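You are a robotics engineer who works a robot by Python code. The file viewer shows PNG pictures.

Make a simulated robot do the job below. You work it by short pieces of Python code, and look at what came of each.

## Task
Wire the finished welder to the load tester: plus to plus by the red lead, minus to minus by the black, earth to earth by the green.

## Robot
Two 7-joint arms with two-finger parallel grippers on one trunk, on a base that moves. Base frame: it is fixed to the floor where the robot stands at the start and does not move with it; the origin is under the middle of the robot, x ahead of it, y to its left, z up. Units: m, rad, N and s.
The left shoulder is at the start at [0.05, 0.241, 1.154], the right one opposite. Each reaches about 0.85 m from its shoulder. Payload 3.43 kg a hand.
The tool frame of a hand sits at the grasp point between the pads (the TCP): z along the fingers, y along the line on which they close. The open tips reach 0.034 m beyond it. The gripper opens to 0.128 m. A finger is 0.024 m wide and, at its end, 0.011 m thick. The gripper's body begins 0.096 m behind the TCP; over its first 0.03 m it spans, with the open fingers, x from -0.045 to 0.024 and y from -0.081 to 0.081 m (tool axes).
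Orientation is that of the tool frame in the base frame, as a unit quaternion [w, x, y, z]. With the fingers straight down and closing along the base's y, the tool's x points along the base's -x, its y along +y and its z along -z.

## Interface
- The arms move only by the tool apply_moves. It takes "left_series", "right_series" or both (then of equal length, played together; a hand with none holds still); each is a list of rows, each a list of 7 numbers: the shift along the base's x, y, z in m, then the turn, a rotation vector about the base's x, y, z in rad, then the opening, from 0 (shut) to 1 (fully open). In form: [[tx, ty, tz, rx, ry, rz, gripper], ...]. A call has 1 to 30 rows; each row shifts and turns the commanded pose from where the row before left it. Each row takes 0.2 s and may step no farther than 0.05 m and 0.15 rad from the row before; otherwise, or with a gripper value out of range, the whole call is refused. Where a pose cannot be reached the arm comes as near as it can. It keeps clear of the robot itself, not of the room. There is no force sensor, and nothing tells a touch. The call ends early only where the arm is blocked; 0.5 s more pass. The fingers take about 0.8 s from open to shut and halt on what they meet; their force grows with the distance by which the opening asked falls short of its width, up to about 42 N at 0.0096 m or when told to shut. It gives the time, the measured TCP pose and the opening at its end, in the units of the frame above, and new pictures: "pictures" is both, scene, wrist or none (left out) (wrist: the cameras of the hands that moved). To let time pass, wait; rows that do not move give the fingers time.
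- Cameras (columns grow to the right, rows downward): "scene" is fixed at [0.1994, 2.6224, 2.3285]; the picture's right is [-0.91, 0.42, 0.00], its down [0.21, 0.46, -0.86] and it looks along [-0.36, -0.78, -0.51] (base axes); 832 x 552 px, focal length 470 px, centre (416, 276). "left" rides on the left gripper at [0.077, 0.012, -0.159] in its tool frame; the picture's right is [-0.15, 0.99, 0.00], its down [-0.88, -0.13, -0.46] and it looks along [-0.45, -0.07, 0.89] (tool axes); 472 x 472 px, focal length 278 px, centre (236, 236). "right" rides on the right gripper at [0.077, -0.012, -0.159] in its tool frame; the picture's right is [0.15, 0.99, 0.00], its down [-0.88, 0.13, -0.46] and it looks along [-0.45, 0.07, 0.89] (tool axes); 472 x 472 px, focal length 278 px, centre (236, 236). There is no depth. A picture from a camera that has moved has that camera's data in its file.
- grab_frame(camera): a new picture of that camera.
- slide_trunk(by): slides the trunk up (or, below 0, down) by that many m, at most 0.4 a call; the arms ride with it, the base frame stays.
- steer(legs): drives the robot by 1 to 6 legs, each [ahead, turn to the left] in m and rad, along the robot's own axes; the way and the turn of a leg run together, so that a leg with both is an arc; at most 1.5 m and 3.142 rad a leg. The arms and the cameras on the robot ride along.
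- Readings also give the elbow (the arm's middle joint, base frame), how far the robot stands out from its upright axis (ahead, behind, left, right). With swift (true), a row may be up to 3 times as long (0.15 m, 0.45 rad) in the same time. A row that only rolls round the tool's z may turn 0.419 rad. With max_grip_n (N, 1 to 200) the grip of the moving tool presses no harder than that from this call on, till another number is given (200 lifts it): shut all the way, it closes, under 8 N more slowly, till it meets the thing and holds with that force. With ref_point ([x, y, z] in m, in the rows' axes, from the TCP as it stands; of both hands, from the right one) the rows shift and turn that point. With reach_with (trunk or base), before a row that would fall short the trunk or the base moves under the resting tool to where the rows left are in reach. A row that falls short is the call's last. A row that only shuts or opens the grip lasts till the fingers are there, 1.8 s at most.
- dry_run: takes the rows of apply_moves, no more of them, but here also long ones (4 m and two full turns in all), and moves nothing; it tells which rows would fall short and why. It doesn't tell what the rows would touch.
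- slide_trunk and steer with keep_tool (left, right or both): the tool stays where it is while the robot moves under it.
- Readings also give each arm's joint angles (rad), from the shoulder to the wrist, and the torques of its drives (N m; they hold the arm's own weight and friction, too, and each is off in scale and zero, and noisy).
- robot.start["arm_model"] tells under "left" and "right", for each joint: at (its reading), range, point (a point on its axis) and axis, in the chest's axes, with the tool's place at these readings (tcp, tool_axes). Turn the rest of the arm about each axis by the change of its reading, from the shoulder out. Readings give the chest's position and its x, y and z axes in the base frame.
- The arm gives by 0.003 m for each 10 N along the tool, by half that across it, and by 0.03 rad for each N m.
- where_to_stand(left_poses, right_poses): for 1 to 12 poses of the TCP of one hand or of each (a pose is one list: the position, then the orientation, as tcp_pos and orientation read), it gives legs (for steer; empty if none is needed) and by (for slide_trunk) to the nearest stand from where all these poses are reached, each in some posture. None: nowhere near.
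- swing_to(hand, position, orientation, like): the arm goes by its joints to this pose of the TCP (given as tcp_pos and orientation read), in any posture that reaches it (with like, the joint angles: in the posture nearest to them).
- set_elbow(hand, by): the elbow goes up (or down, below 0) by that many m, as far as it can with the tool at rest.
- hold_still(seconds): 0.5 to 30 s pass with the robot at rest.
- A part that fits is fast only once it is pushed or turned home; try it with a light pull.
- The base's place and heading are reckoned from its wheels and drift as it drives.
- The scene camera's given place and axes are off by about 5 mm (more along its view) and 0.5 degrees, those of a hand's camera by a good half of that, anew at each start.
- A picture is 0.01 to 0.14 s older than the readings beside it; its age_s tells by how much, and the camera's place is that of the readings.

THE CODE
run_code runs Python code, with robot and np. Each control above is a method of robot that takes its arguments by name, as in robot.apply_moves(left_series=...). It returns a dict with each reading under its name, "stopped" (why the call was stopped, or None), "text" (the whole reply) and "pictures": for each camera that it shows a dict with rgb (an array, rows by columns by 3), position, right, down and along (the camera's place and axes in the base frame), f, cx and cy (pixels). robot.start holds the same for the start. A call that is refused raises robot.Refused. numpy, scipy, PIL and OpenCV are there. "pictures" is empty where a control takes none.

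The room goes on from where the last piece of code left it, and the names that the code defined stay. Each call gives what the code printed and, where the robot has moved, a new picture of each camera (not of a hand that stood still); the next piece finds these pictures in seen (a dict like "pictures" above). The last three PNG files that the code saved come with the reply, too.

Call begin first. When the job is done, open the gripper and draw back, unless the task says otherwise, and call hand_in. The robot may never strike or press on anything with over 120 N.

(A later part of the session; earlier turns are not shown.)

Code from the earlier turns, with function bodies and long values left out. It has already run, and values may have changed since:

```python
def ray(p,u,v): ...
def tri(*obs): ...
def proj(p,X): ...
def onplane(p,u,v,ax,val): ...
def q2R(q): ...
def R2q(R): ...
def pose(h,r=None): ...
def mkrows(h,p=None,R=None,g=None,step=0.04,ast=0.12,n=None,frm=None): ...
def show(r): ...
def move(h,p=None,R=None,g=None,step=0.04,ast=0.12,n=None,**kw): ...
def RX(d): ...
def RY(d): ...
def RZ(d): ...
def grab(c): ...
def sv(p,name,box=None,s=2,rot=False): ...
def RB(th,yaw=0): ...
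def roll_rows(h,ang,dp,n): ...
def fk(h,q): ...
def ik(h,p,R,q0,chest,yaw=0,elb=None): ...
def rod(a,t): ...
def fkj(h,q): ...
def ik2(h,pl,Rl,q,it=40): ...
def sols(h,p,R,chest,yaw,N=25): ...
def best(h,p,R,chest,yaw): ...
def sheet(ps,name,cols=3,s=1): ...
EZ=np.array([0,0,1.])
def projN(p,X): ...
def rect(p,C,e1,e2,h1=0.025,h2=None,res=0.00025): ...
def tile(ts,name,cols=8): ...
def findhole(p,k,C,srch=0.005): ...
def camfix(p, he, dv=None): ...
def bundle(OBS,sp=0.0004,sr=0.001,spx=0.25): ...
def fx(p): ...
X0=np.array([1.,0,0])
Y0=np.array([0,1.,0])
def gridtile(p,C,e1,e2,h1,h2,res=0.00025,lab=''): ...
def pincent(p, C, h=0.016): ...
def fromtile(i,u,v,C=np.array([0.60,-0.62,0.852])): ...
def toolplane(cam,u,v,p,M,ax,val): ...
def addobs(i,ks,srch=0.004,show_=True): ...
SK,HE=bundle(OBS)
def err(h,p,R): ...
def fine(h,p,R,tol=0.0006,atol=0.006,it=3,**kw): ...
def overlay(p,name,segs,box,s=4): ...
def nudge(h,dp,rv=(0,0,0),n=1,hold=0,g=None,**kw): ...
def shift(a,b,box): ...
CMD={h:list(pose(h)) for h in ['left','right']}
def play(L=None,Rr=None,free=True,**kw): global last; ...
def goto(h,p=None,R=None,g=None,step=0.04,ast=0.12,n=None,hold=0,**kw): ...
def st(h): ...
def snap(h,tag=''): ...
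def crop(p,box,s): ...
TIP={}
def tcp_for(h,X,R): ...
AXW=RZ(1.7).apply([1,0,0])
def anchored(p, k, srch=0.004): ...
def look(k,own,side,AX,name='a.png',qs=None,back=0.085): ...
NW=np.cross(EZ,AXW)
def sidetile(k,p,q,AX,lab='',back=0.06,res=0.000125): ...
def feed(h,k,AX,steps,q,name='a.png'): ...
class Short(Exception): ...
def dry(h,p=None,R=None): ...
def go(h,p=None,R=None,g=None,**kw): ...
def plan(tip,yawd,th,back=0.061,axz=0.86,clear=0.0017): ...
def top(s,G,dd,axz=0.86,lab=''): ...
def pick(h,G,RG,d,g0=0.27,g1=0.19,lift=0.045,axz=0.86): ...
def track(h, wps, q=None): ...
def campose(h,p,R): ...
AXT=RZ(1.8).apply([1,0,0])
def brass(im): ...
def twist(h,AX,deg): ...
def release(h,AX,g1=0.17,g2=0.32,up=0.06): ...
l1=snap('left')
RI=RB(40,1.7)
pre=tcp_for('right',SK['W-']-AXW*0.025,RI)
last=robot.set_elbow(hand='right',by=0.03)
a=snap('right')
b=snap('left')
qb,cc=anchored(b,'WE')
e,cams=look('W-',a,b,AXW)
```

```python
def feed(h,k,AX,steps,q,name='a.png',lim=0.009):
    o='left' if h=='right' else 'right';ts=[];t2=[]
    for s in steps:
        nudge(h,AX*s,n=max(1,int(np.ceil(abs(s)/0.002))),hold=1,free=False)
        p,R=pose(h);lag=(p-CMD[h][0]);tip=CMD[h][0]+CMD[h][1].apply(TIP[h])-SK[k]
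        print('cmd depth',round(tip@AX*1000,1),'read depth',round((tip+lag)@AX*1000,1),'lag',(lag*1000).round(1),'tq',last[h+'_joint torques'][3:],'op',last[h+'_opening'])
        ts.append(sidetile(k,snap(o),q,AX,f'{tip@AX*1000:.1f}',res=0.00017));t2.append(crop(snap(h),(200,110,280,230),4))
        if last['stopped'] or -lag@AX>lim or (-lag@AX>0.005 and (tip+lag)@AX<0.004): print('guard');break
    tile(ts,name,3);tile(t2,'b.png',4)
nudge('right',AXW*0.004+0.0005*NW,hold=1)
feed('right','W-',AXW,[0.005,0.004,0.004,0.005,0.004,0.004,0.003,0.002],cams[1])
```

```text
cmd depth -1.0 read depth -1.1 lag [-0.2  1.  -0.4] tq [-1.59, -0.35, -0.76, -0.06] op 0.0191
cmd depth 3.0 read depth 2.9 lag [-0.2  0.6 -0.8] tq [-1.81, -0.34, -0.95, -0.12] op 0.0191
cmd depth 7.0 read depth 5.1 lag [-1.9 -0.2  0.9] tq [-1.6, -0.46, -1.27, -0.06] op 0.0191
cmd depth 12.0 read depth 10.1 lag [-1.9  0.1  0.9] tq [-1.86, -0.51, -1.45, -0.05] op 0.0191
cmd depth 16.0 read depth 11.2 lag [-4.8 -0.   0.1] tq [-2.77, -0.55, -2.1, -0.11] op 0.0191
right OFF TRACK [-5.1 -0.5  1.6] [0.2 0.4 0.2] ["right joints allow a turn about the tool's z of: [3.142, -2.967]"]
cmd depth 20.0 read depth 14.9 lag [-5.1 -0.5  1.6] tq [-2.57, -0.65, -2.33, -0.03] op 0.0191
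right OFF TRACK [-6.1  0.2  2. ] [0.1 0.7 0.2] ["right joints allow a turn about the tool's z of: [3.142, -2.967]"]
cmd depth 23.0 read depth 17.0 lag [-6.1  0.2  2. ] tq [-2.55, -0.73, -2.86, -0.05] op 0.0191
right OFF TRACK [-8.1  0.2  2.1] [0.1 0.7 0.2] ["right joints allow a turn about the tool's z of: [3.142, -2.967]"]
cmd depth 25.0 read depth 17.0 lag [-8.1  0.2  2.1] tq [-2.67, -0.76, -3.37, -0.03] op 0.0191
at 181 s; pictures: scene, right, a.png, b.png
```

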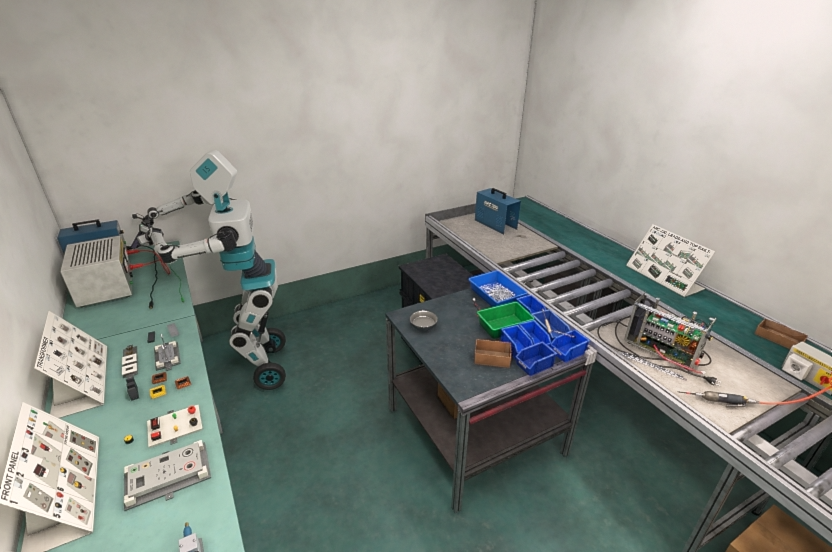

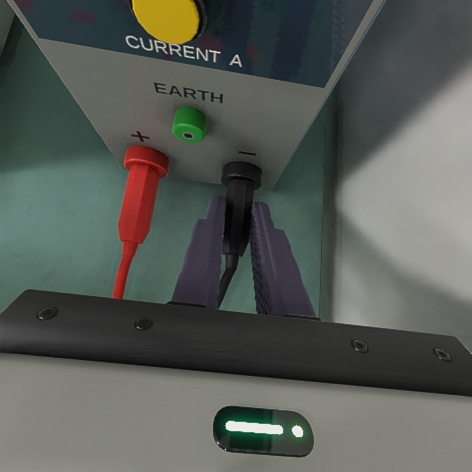

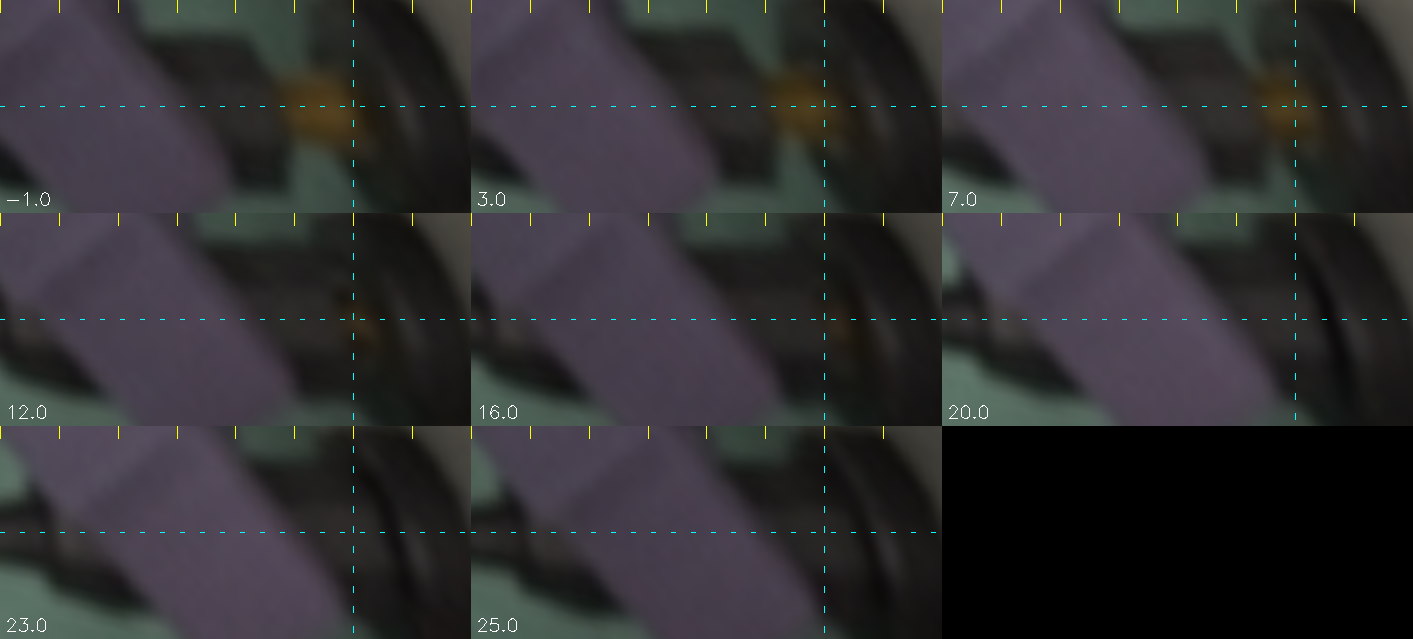

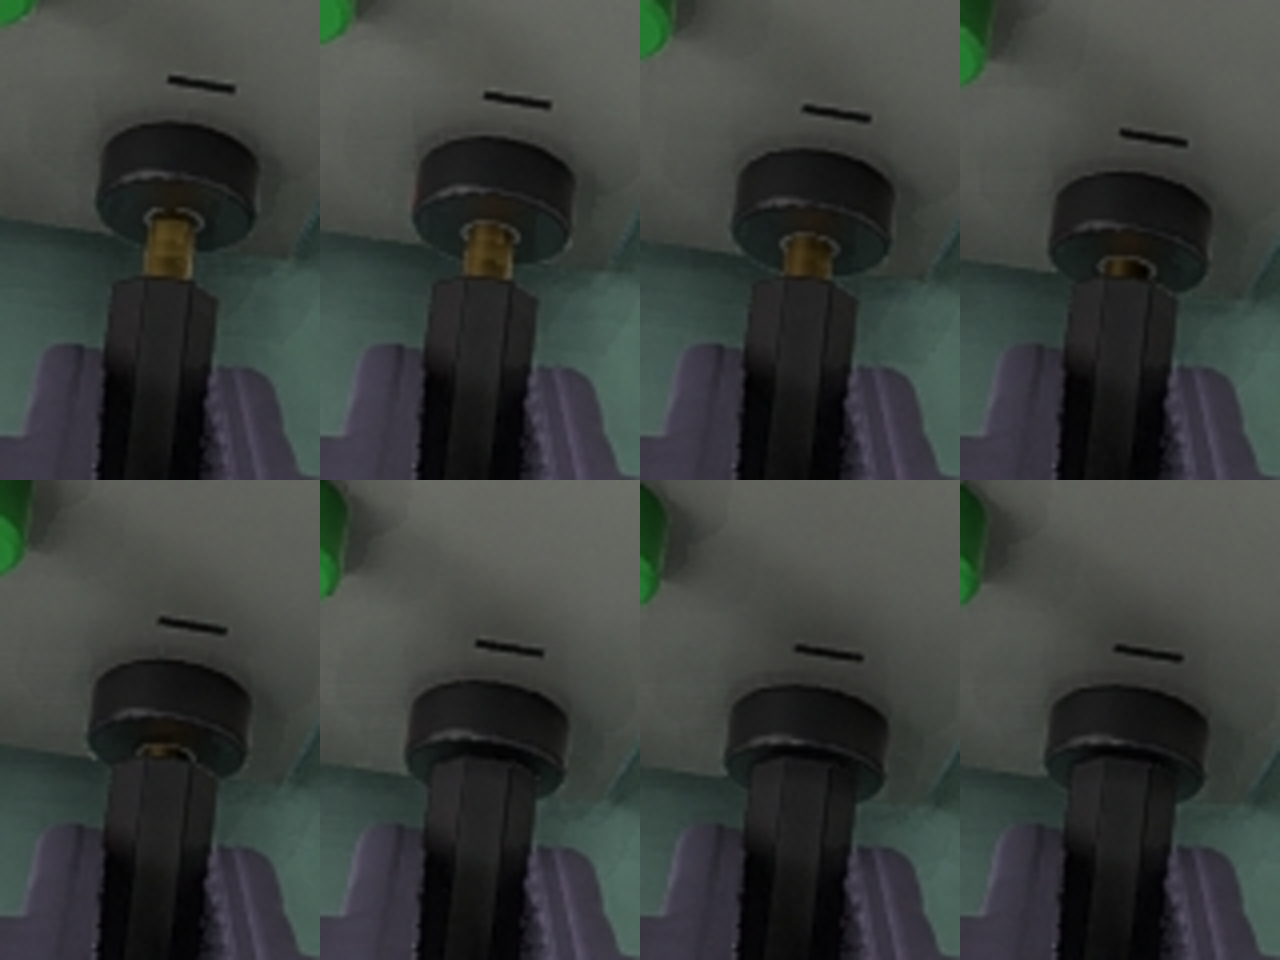

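```python
feed('right','W-',AXW,[-0.009,-0.003,0.009,-0.0055],cams[1],name='c.png')
release('right',AXW)
```

```text
cmd depth 16.0 read depth 16.6 lag [ 0.6 -0.3  1.7] tq [-1.93, -0.3, -0.94, -0.13] op 0.0191
cmd depth 13.0 read depth 16.5 lag [ 3.5 -0.3  1.4] tq [-1.47, -0.25, 0.0, -0.1] op 0.0191
right OFF TRACK [-5.2 -0.6  2.1] [0.1 0.5 0. ] ["right joints allow a turn about the tool's z of: [3.142, -2.967]"]
cmd depth 22.0 read depth 16.8 lag [-5.2 -0.6  2.1] tq [-2.62, -0.7, -2.35, -0.04] op 0.0191
cmd depth 16.5 read depth 16.7 lag [ 0.2 -0.4  1.8] tq [-2.17, -0.34, -1.05, -0.17] op 0.0191
right cmd [ 0.6607 -0.6346  0.985 ] read-cmd mm [0.7 0.6 0.2] deg [0.01 0.1  0.01] op 0.0411 J [1.801, 0.86, -1.941, 1.22, -1.438, 0.749, 0.115] elb [0.2104, -0.6536, 1.2022]
at 189 s; pictures: scene, right, c.png, b.png, a.png
```

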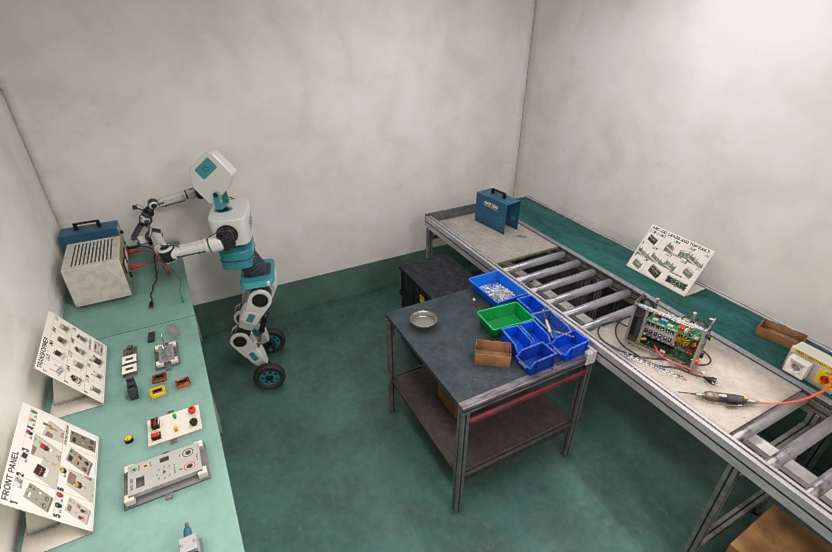

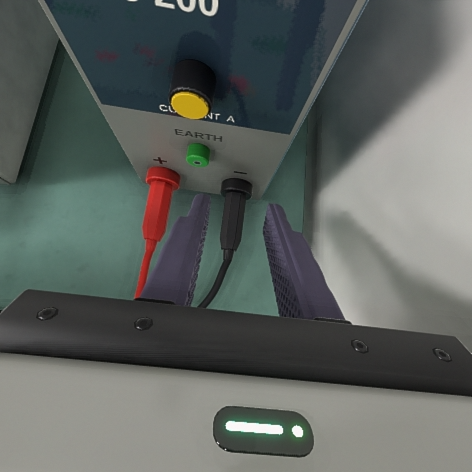

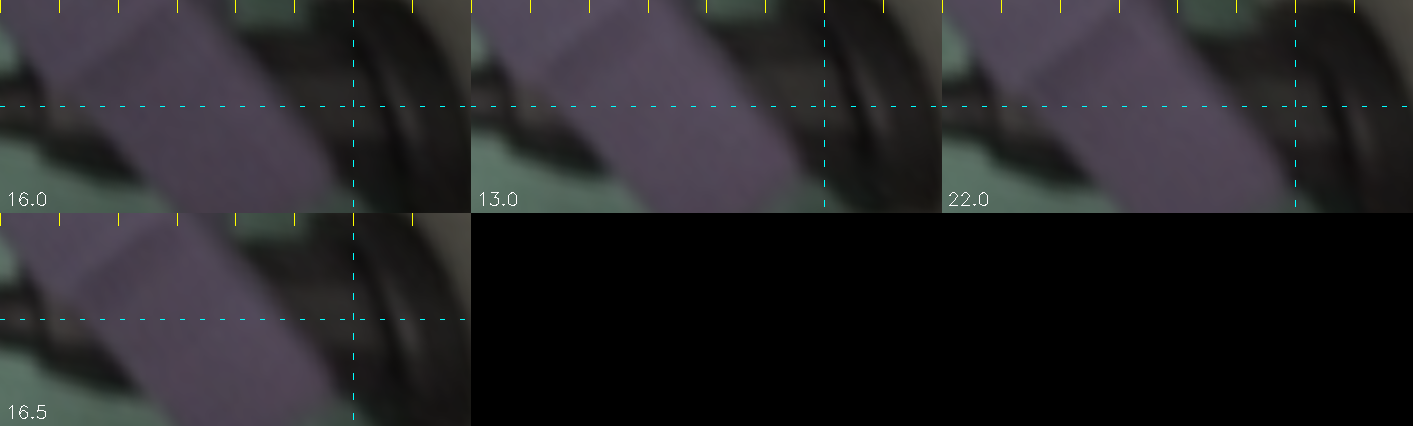

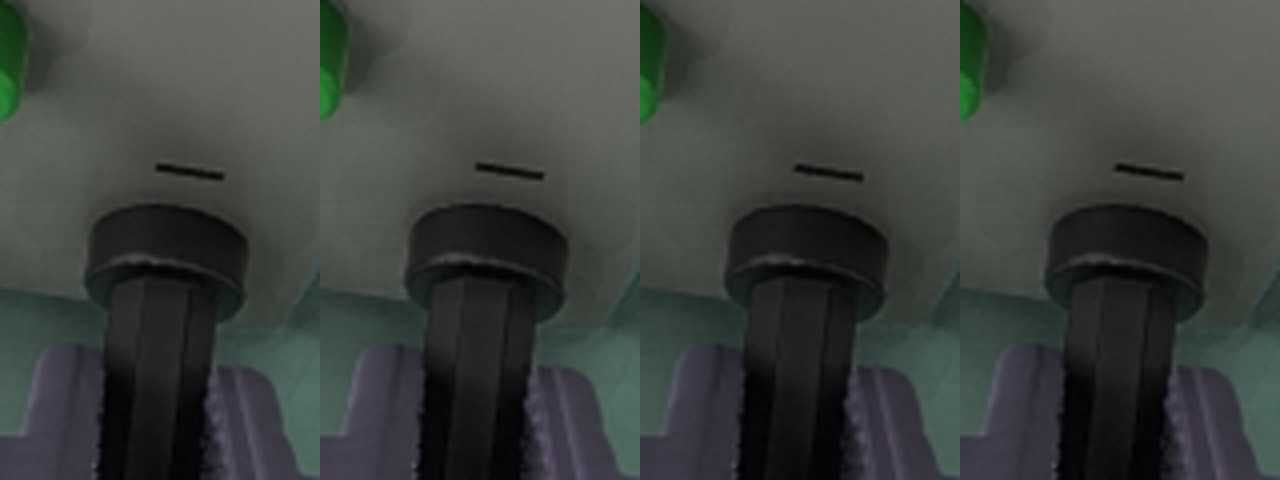

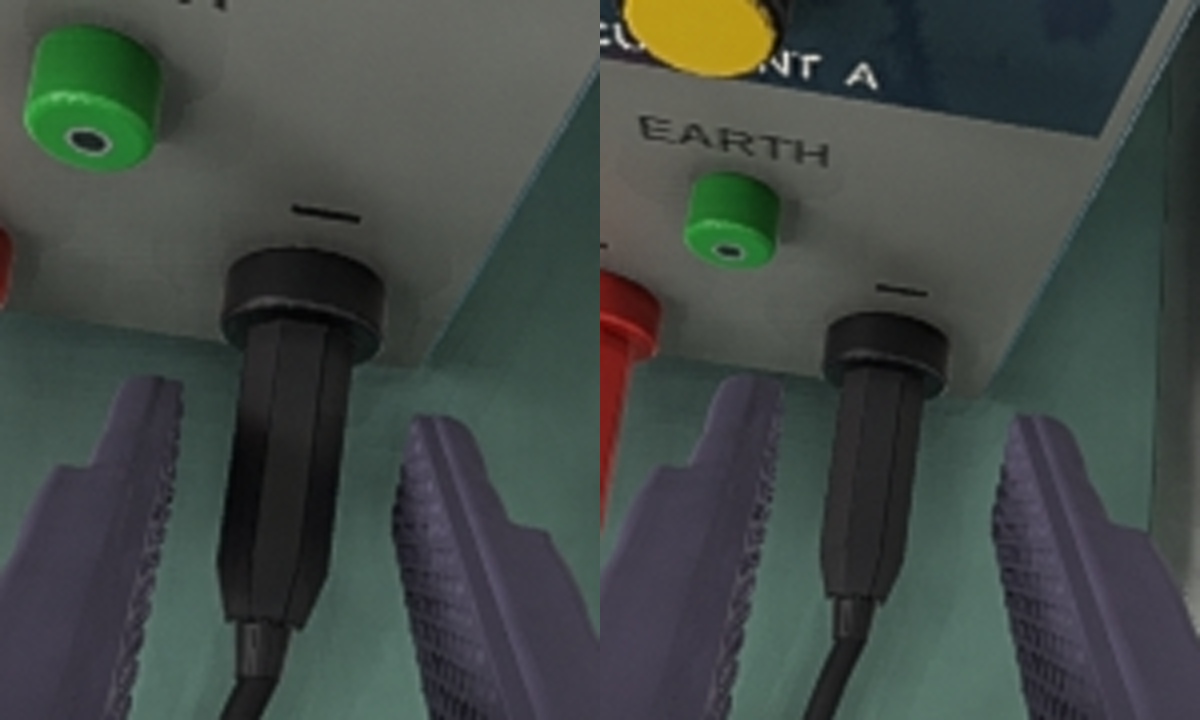

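```python
go('left',[0.56,-0.28,1.08],RB(50,-45))
go('right',[0.655,-0.597,1.0],RB(32,0),g=0.8,hold=1);s=snap('right');print(fx(s)['position'])
q,cc=anchored(s,'WE')
tile([gridtile(q,SK[k]-AXW*0.035,AXW,-NW,0.055,0.02,res=0.0001,lab=k) for k in ('W+','W-')],'a.png',1)
go('right',[0.60,-0.56,1.05],RB(35,-15),g=0.3)
go('left',[0.57,-0.05,1.06],RB(38,10),g=0.5)
go('left',[0.59,0.05,0.98],RB(36,60))
go('left',[0.60,0.08,0.96],RB(36,88),hold=1)
s=snap('left')
tile([gridtile(fx(s),np.array([0.60,0.11,0.86]),Y0,X0,0.11,0.08,res=0.00025)],'b.png',1)
```

```text
left cmd [ 0.56   -0.28    1.0799] read-cmd mm [ 0.  -0.1 -0.4] deg [-0.11 -0.02 -0.06] op 0.0388 J [1.588, 0.463, -1.344, 1.955, -2.168, 1.248, 0.969] elb [0.452, 0.1407, 1.1663]
right cmd [ 0.6551 -0.597   1.    ] read-cmd mm [0.2 0.2 0.1] deg [ 0.11  0.05 -0.06] op 0.1021 J [1.869, 0.761, -1.955, 1.204, -1.424, 0.942, 0.229] elb [0.2337, -0.6308, 1.2206]
[ 0.6386 -0.5837  1.1775]
right cmd [ 0.6    -0.5601  1.0502] read-cmd mm [ 0.1 -0.6  1. ] deg [ 0.06 -0.07  0.17] op 0.0383 J [2.093, 0.848, -2.049, 1.628, -1.698, 1.052, 0.878] elb [0.1935, -0.6453, 1.2632]
left cmd [ 0.5701 -0.0501  1.0602] read-cmd mm [ 0.6 -0.4  0.8] deg [-0.04 -0.18  0.04] op 0.0635 J [1.766, 0.74, -1.452, 2.128, -1.986, 1.81, 1.663] elb [0.4207, 0.2222, 1.2024]
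left cmd [0.5899 0.0501 0.9804] read-cmd mm [-0.3  0.4  1.5] deg [-0.04 -0.05  0.  ] op 0.0635 J [1.925, 0.675, -1.96, 1.841, -1.791, 1.792, 2.344] elb [0.4218, 0.2091, 1.2352]
left cmd [0.6    0.0801 0.96  ] read-cmd mm [0.2 0.3 0.2] deg [0.   0.11 0.21] op 0.0635 J [1.88, 0.59, -2.039, 1.524, -1.618, 1.84, 2.585] elb [0.4359, 0.1812, 1.2264]
at 199 s; pictures: scene, right, left, a.png, b.png
```

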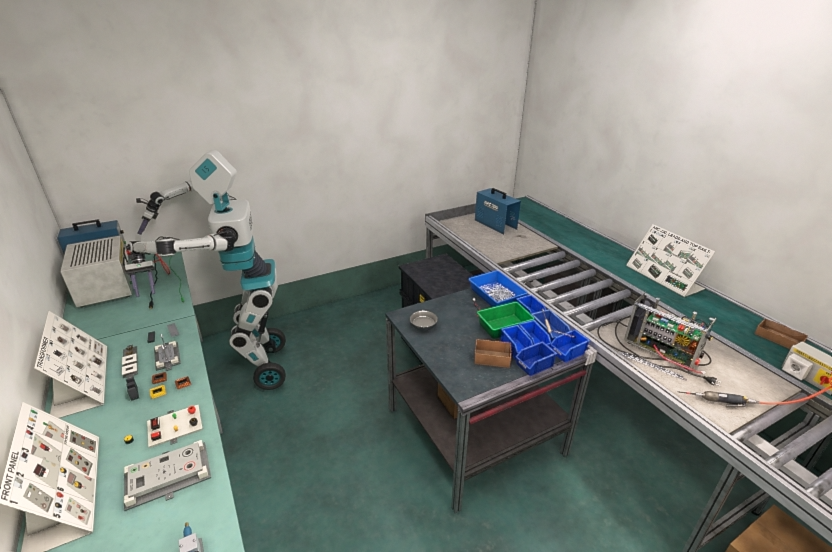

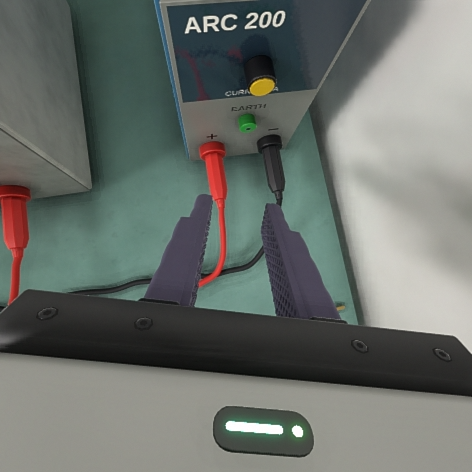

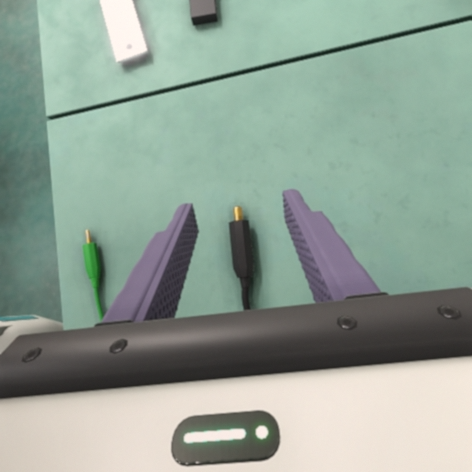

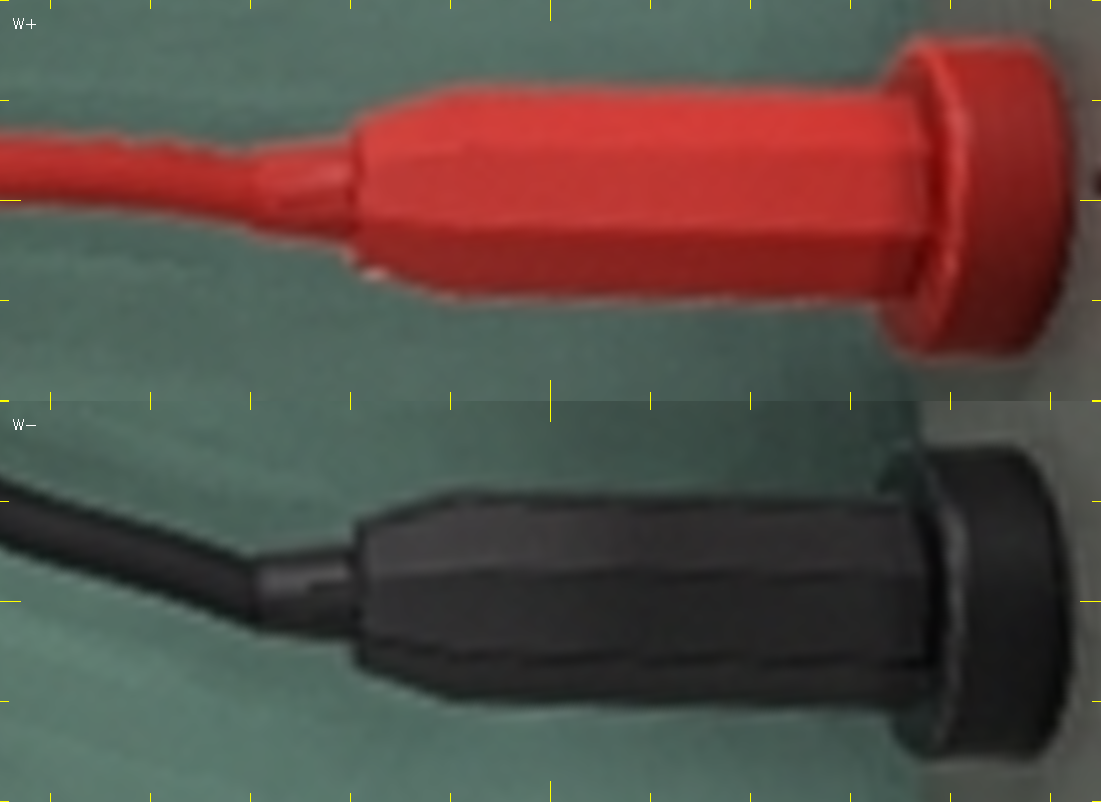

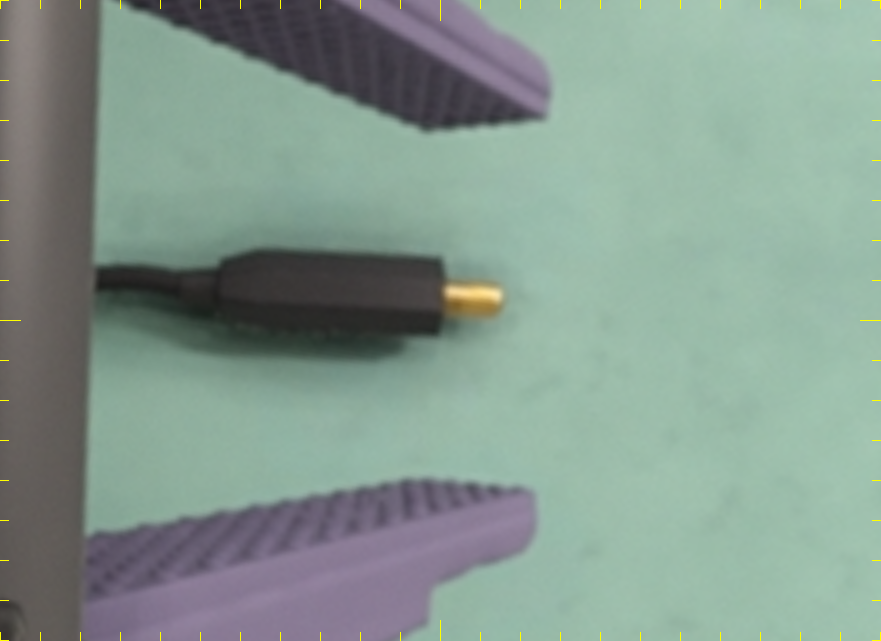

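```python
G,RG,d,TIP['left']=plan([0.595,0.1248],87.6,36)
go('left',G+[0,0,0.035],RG,g=0.32,step=0.02,hold=1)
s0=snap('left');tile([top(s0,G,d)],'a.png',1)
pO,RO=[0.615,-0.40,0.99],RB(57,62)
track('right',[([0.63,-0.50,1.04],RB(35,20)),(pO,RO)]);c=campose('right',pO,RO);print('cam',c['position'],proj(c,SK['T-']))
```

```text
left cmd [0.5926 0.0637 0.9214] read-cmd mm [ 0.8 -0.7  0.7] deg [0.06 0.05 0.1 ] op 0.041 J [1.801, 0.546, -2.047, 1.527, -1.642, 1.791, 2.651] elb [0.4389, 0.1679, 1.2062]
[ 0.63 -0.5   1.04] [ 1.95  0.8  -1.89  1.44 -1.33  0.95  0.04] elb [ 0.217 -0.64   1.231] wrist [ 0.503 -0.546  1.233] min elb y -0.646
[ 0.615 -0.4    0.99 ] [ 1.46  0.8  -1.51  1.31 -0.79  0.91 -1.1 ] elb [ 0.229 -0.643  1.13 ] wrist [ 0.522 -0.575  1.119] min elb y -0.655
cam [ 0.5636 -0.4762  1.1427] [226.8494 140.3804]
at 200 s; pictures: scene, left, a.png
```

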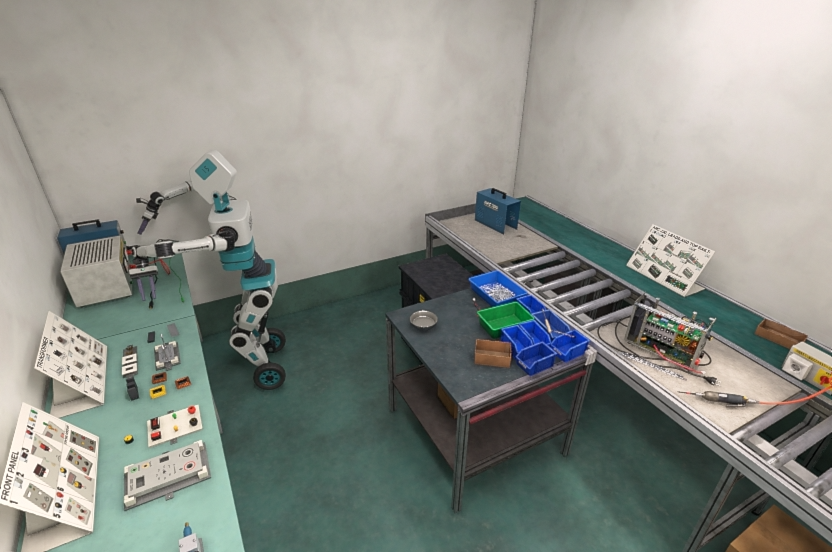

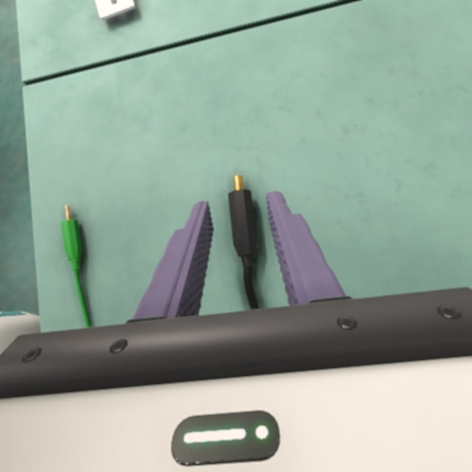

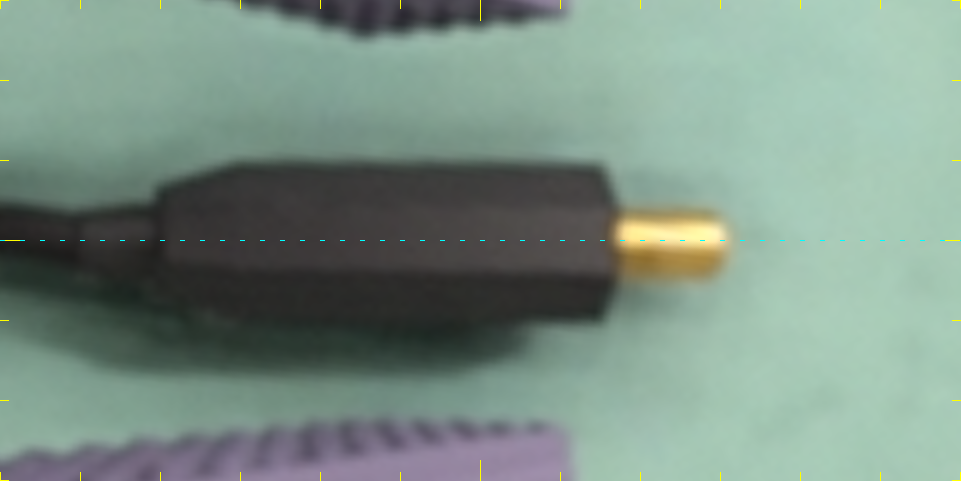

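```python
G=G-d*0.001
pick('left',G,RG,d,lift=0.03)
go('right',[0.63,-0.50,1.04],RB(35,20),g=0.05)
go('right',pO,RO,hold=1)
```

```text
left cmd [0.5922 0.0626 0.894 ] read-cmd mm [-0.8 -0.9 -1.2] deg [0.06 0.05 0.1 ] op 0.0348 J [1.749, 0.536, -2.061, 1.511, -1.67, 1.751, 2.67] elb [0.4464, 0.1623, 1.193]
left cmd [0.5924 0.0629 0.8863] read-cmd mm [ 0.4 -0.8 -0.5] deg [0.08 0.06 0.12] op 0.0348 J [1.733, 0.531, -2.065, 1.503, -1.679, 1.738, 2.674] elb [0.4461, 0.1642, 1.1889]
left cmd [0.5924 0.0629 0.8863] read-cmd mm [-0.7 -0.4  0.9] deg [-0.08 -0.3  -0.34] op 0.019 J [1.738, 0.541, -2.065, 1.524, -1.688, 1.733, 2.681] elb [0.4459, 0.1653, 1.188]
left cmd [0.5926 0.0629 0.9166] read-cmd mm [1.  0.1 1.2] deg [ 0.    0.15 -0.01] op 0.019 J [1.808, 0.541, -2.066, 1.527, -1.632, 1.773, 2.655] elb [0.441, 0.1674, 1.2084]
right cmd [ 0.6298 -0.5002  1.0398] read-cmd mm [-0.6 -0.6 -1. ] deg [-0.22 -0.24  0.16] op 0.0065 J [1.934, 0.808, -1.871, 1.438, -1.347, 0.96, 0.038] elb [0.2158, -0.6398, 1.2258]
right cmd [ 0.6149 -0.3999  0.9899] read-cmd mm [-0.2  0.6 -0.4] deg [ 0.22  0.12 -0.02] op 0.0065 J [1.459, 0.805, -1.497, 1.311, -0.799, 0.918, -1.094] elb [0.2315, -0.6429, 1.1282]
at 208 s; pictures: scene, right, left, a.png, b.png
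```

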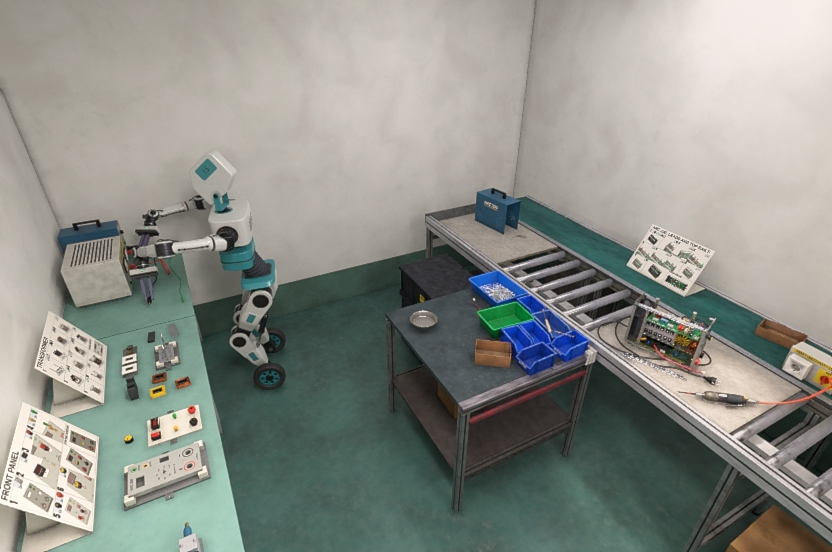

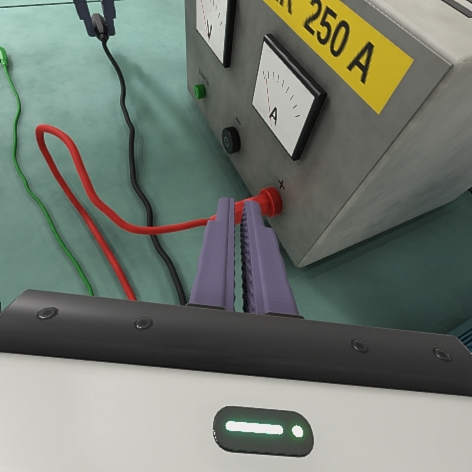

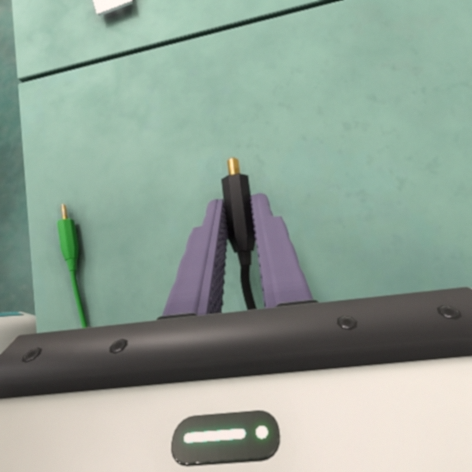

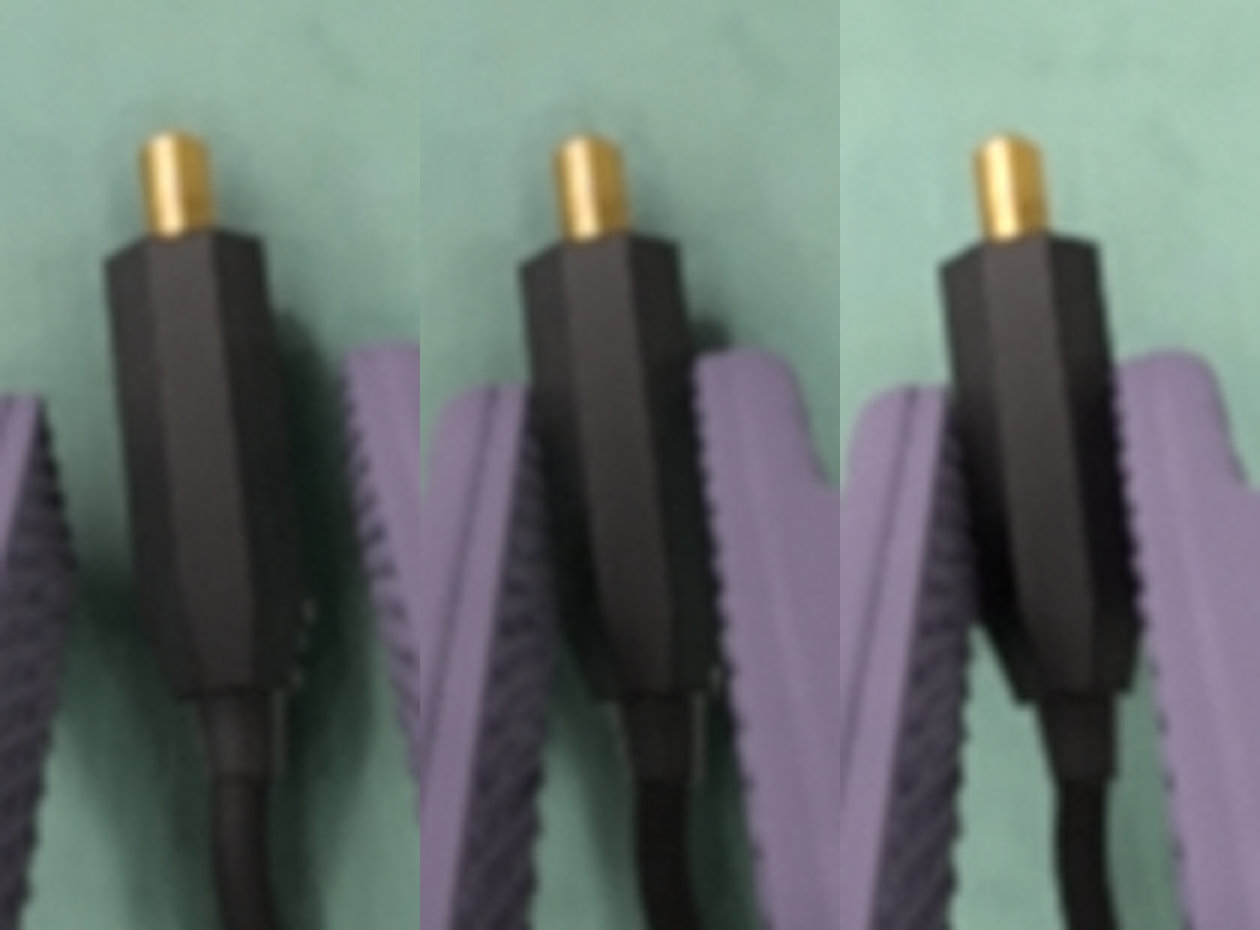

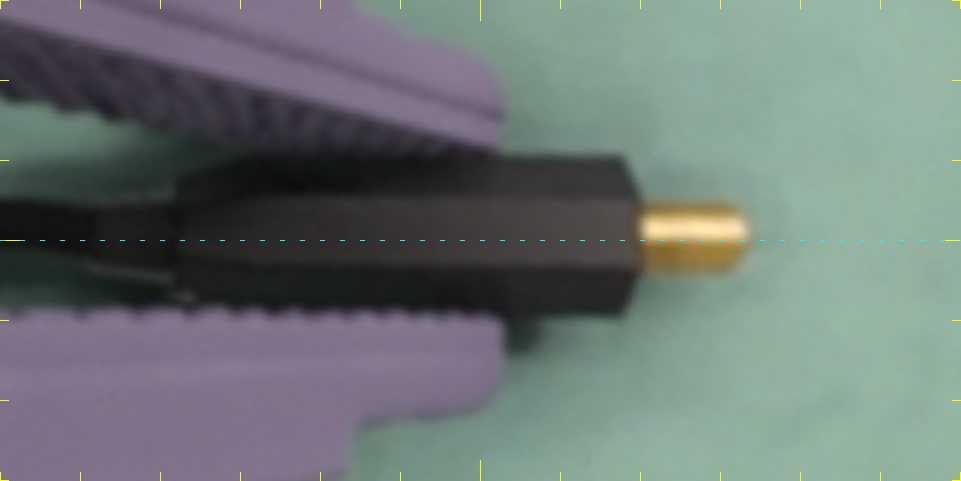

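```python
b=snap('right');print('red loop',tri((fx(b),40,130),(fx(l1),249,241)),tri((fx(b),95,200),(fx(l1),281,168)))
go('left',[0.575,-0.02,0.99],RB(36,60),step=0.02,ast=0.08)
go('left',[0.575,-0.13,1.04],RB(36,25),step=0.02,ast=0.08);b1=snap('right')
go('left',[0.585,-0.22,1.0],RB(36,2),step=0.02,ast=0.08);b2=snap('right')
tile([crop(b1,(0,0,330,300),2),crop(b2,(0,0,330,300),2)],'a.png',2);sv(grab('scene'),'b.png',(100,200,240,340),6)
```

```text
red loop (array([ 0.4886, -0.1947,  0.9311]), array([0.0074, 0.0074])) (array([ 0.5278, -0.2961,  0.9323]), array([0.0013, 0.0013]))
left cmd [ 0.5752 -0.0197  0.99  ] read-cmd mm [0.6 1.  0.1] deg [-0.24 -0.17 -0.15] op 0.019 J [1.957, 0.463, -1.958, 1.759, -1.662, 1.798, 2.452] elb [0.4362, 0.1467, 1.2573]
left cmd [ 0.5749 -0.1299  1.04  ] read-cmd mm [-0.2  0.3  0. ] deg [-0.17 -0.14 -0.25] op 0.0191 J [2.03, 0.34, -1.841, 1.806, -1.737, 1.656, 2.04] elb [0.4303, 0.1068, 1.2827]
left cmd [ 0.585  -0.2196  0.9999] read-cmd mm [ 0.1  1.7 -0.5] deg [ 0.07  0.   -0.04] op 0.0191 J [1.93, 0.218, -1.861, 1.721, -1.88, 1.419, 1.782] elb [0.4413, 0.0705, 1.2566]
at 214 s; pictures: scene, left, a.png, b.png
```

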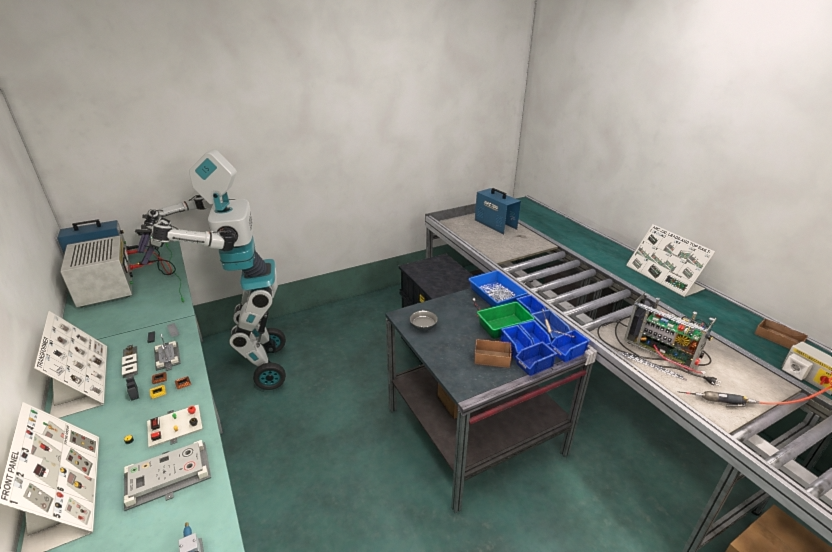

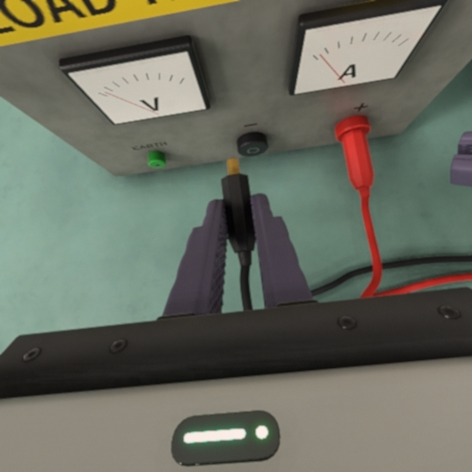

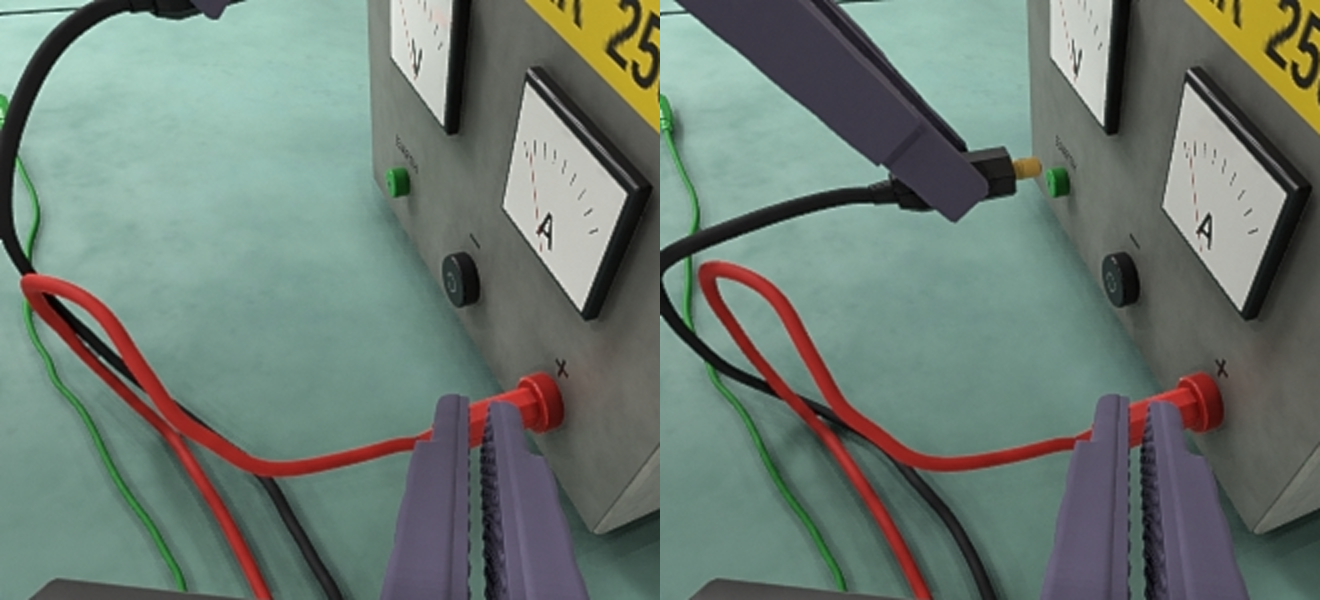

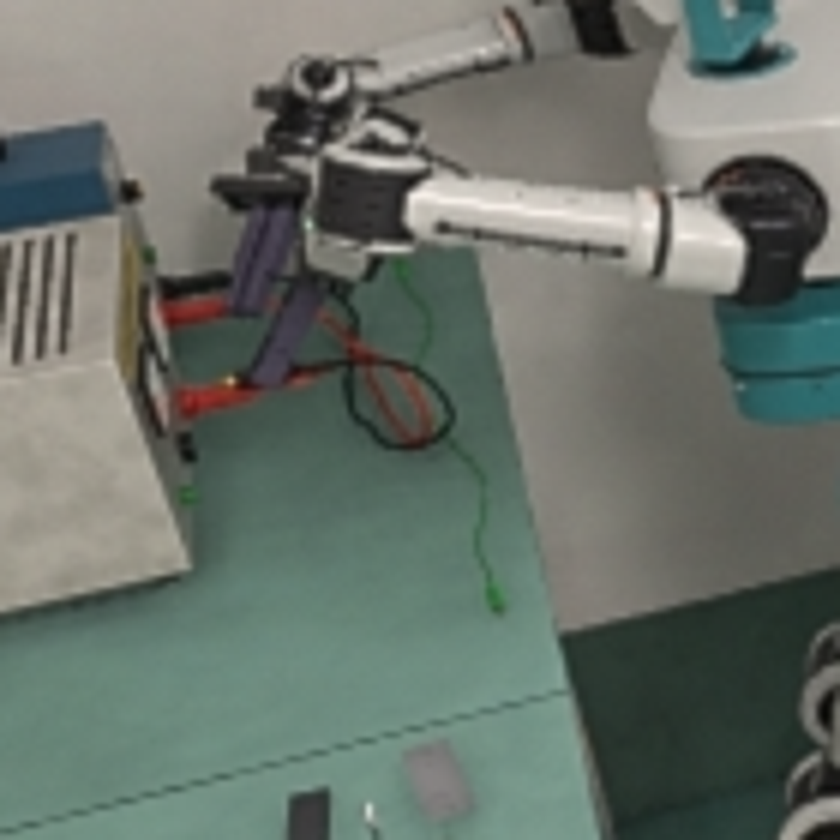

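```python
RI=RB(36,1.8)
go('left',[0.598,-0.17,0.935],RI,step=0.015)
go('left',tcp_for('left',SK['T-']-AXT*0.022,RI),RI,step=0.015,hold=1)
nudge('left',AXT*0.012,n=2,hold=2)
a=snap('left');b=snap('right');e,cams=look('T-',a,b,AXT)
sv(grab('scene'),'b.png',(100,200,240,340),6);sv(b,'c.png',(0,0,472,330),2)
```

```text
left cmd [ 0.5983 -0.1699  0.9349] read-cmd mm [ 1.   0.4 -0.3] deg [0.04 0.   0.21] op 0.0191 J [1.834, 0.351, -1.967, 1.829, -2.046, 1.33, 1.836] elb [0.4541, 0.1081, 1.2242]
left cmd [ 0.6035 -0.2374  0.9307] read-cmd mm [-0.2 -0.1  0.1] deg [0.1  0.   0.33] op 0.0191 J [1.799, 0.138, -1.936, 1.599, -1.988, 1.335, 1.81] elb [0.4528, 0.0439, 1.2149]
top: left offset -0.02 pin centre along -15.0 cc 0.82
side: up offset -1.48 pin centre along -14.7 cc 0.6
pin is left, up (mm): [ 0.05 -1.53]
at 218 s; pictures: scene, left, a.png, b.png, c.png
```

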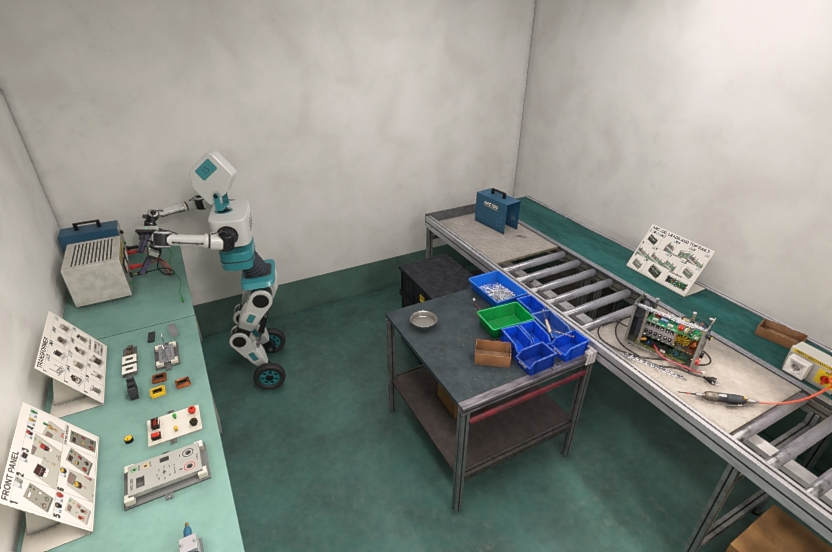

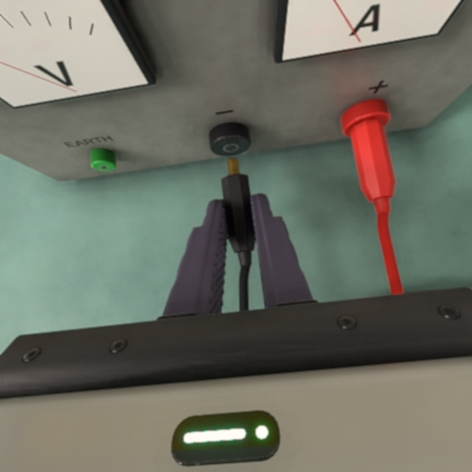

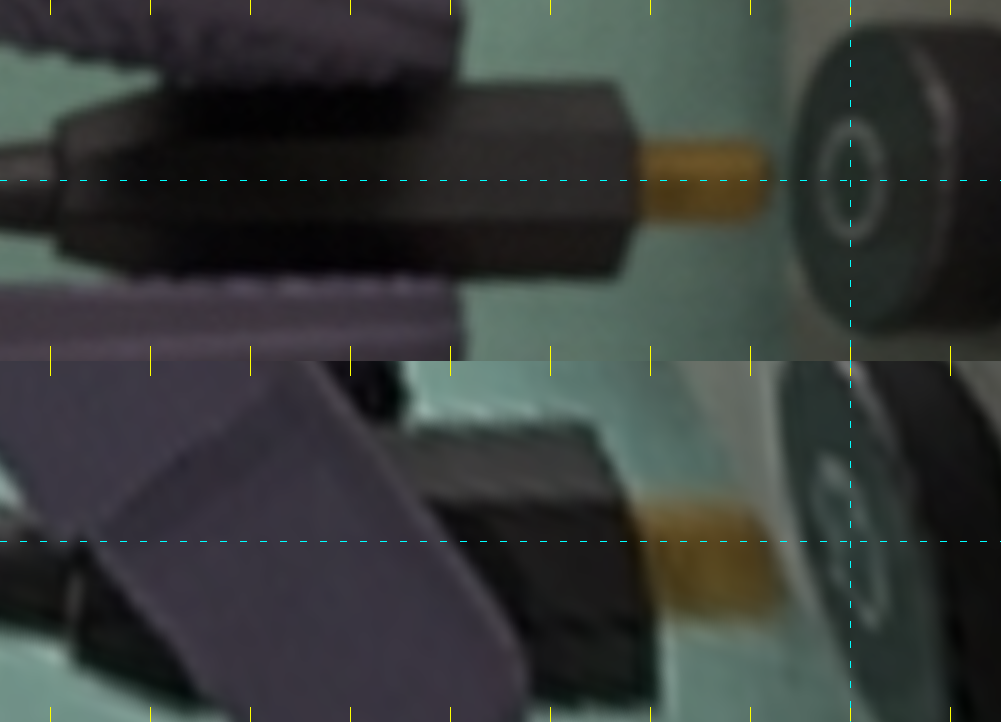

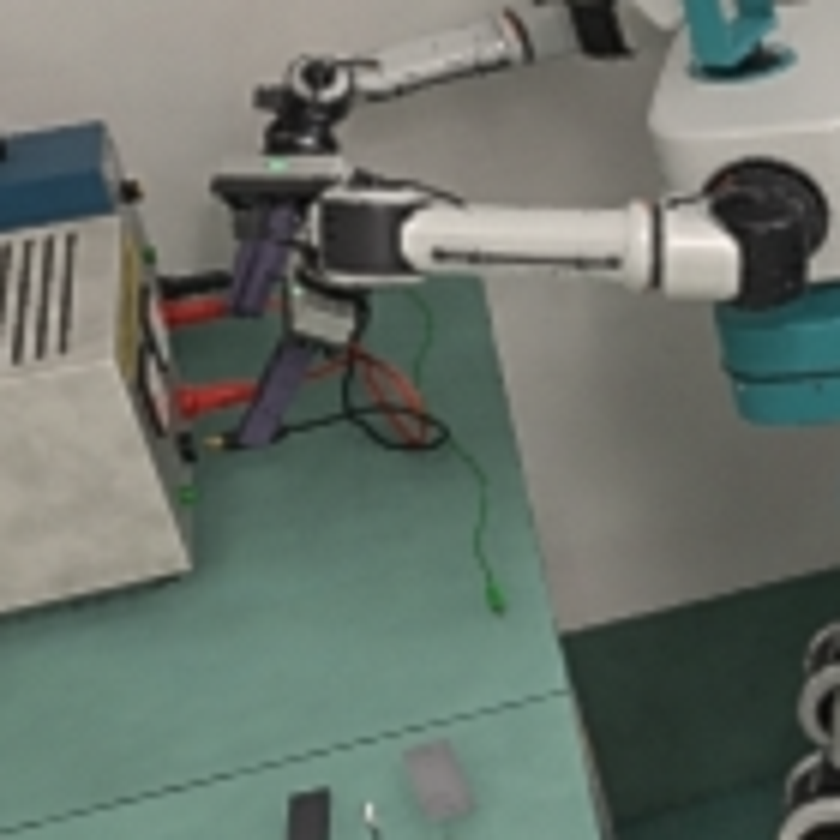

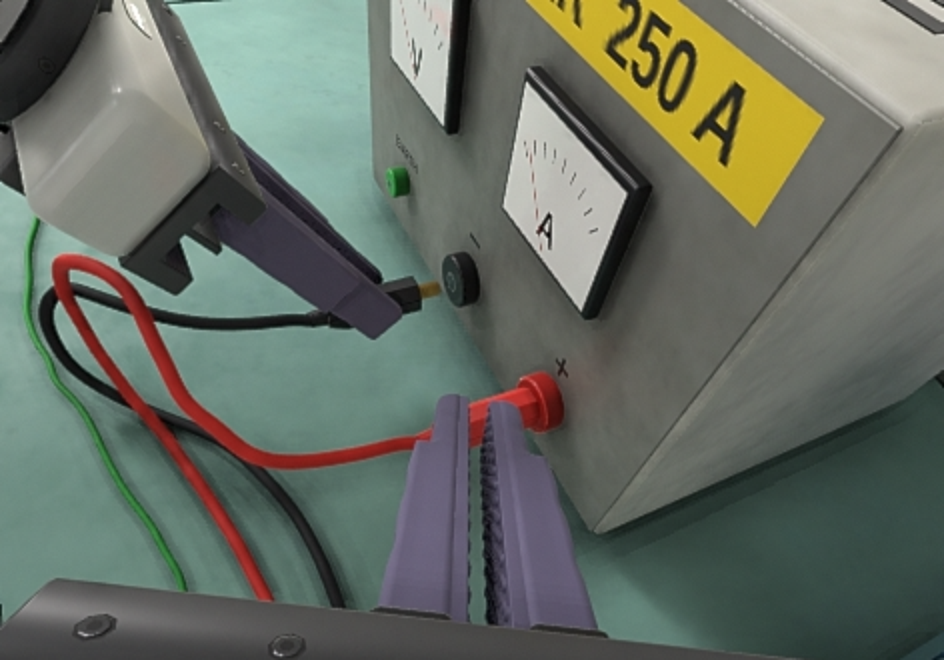

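```python
nudge('left',AXT*0.002+EZ*0.0013,hold=2)
a=snap('left');b=snap('right');e,cams=look('T-',a,b,AXT)
```

```text
top: left offset 0.16 pin centre along -11.5 cc 0.78
side: up offset 0.78 pin centre along -12.1 cc 0.59
pin is left, up (mm): [0.13 0.65]
at 218 s; pictures: scene, a.png
```

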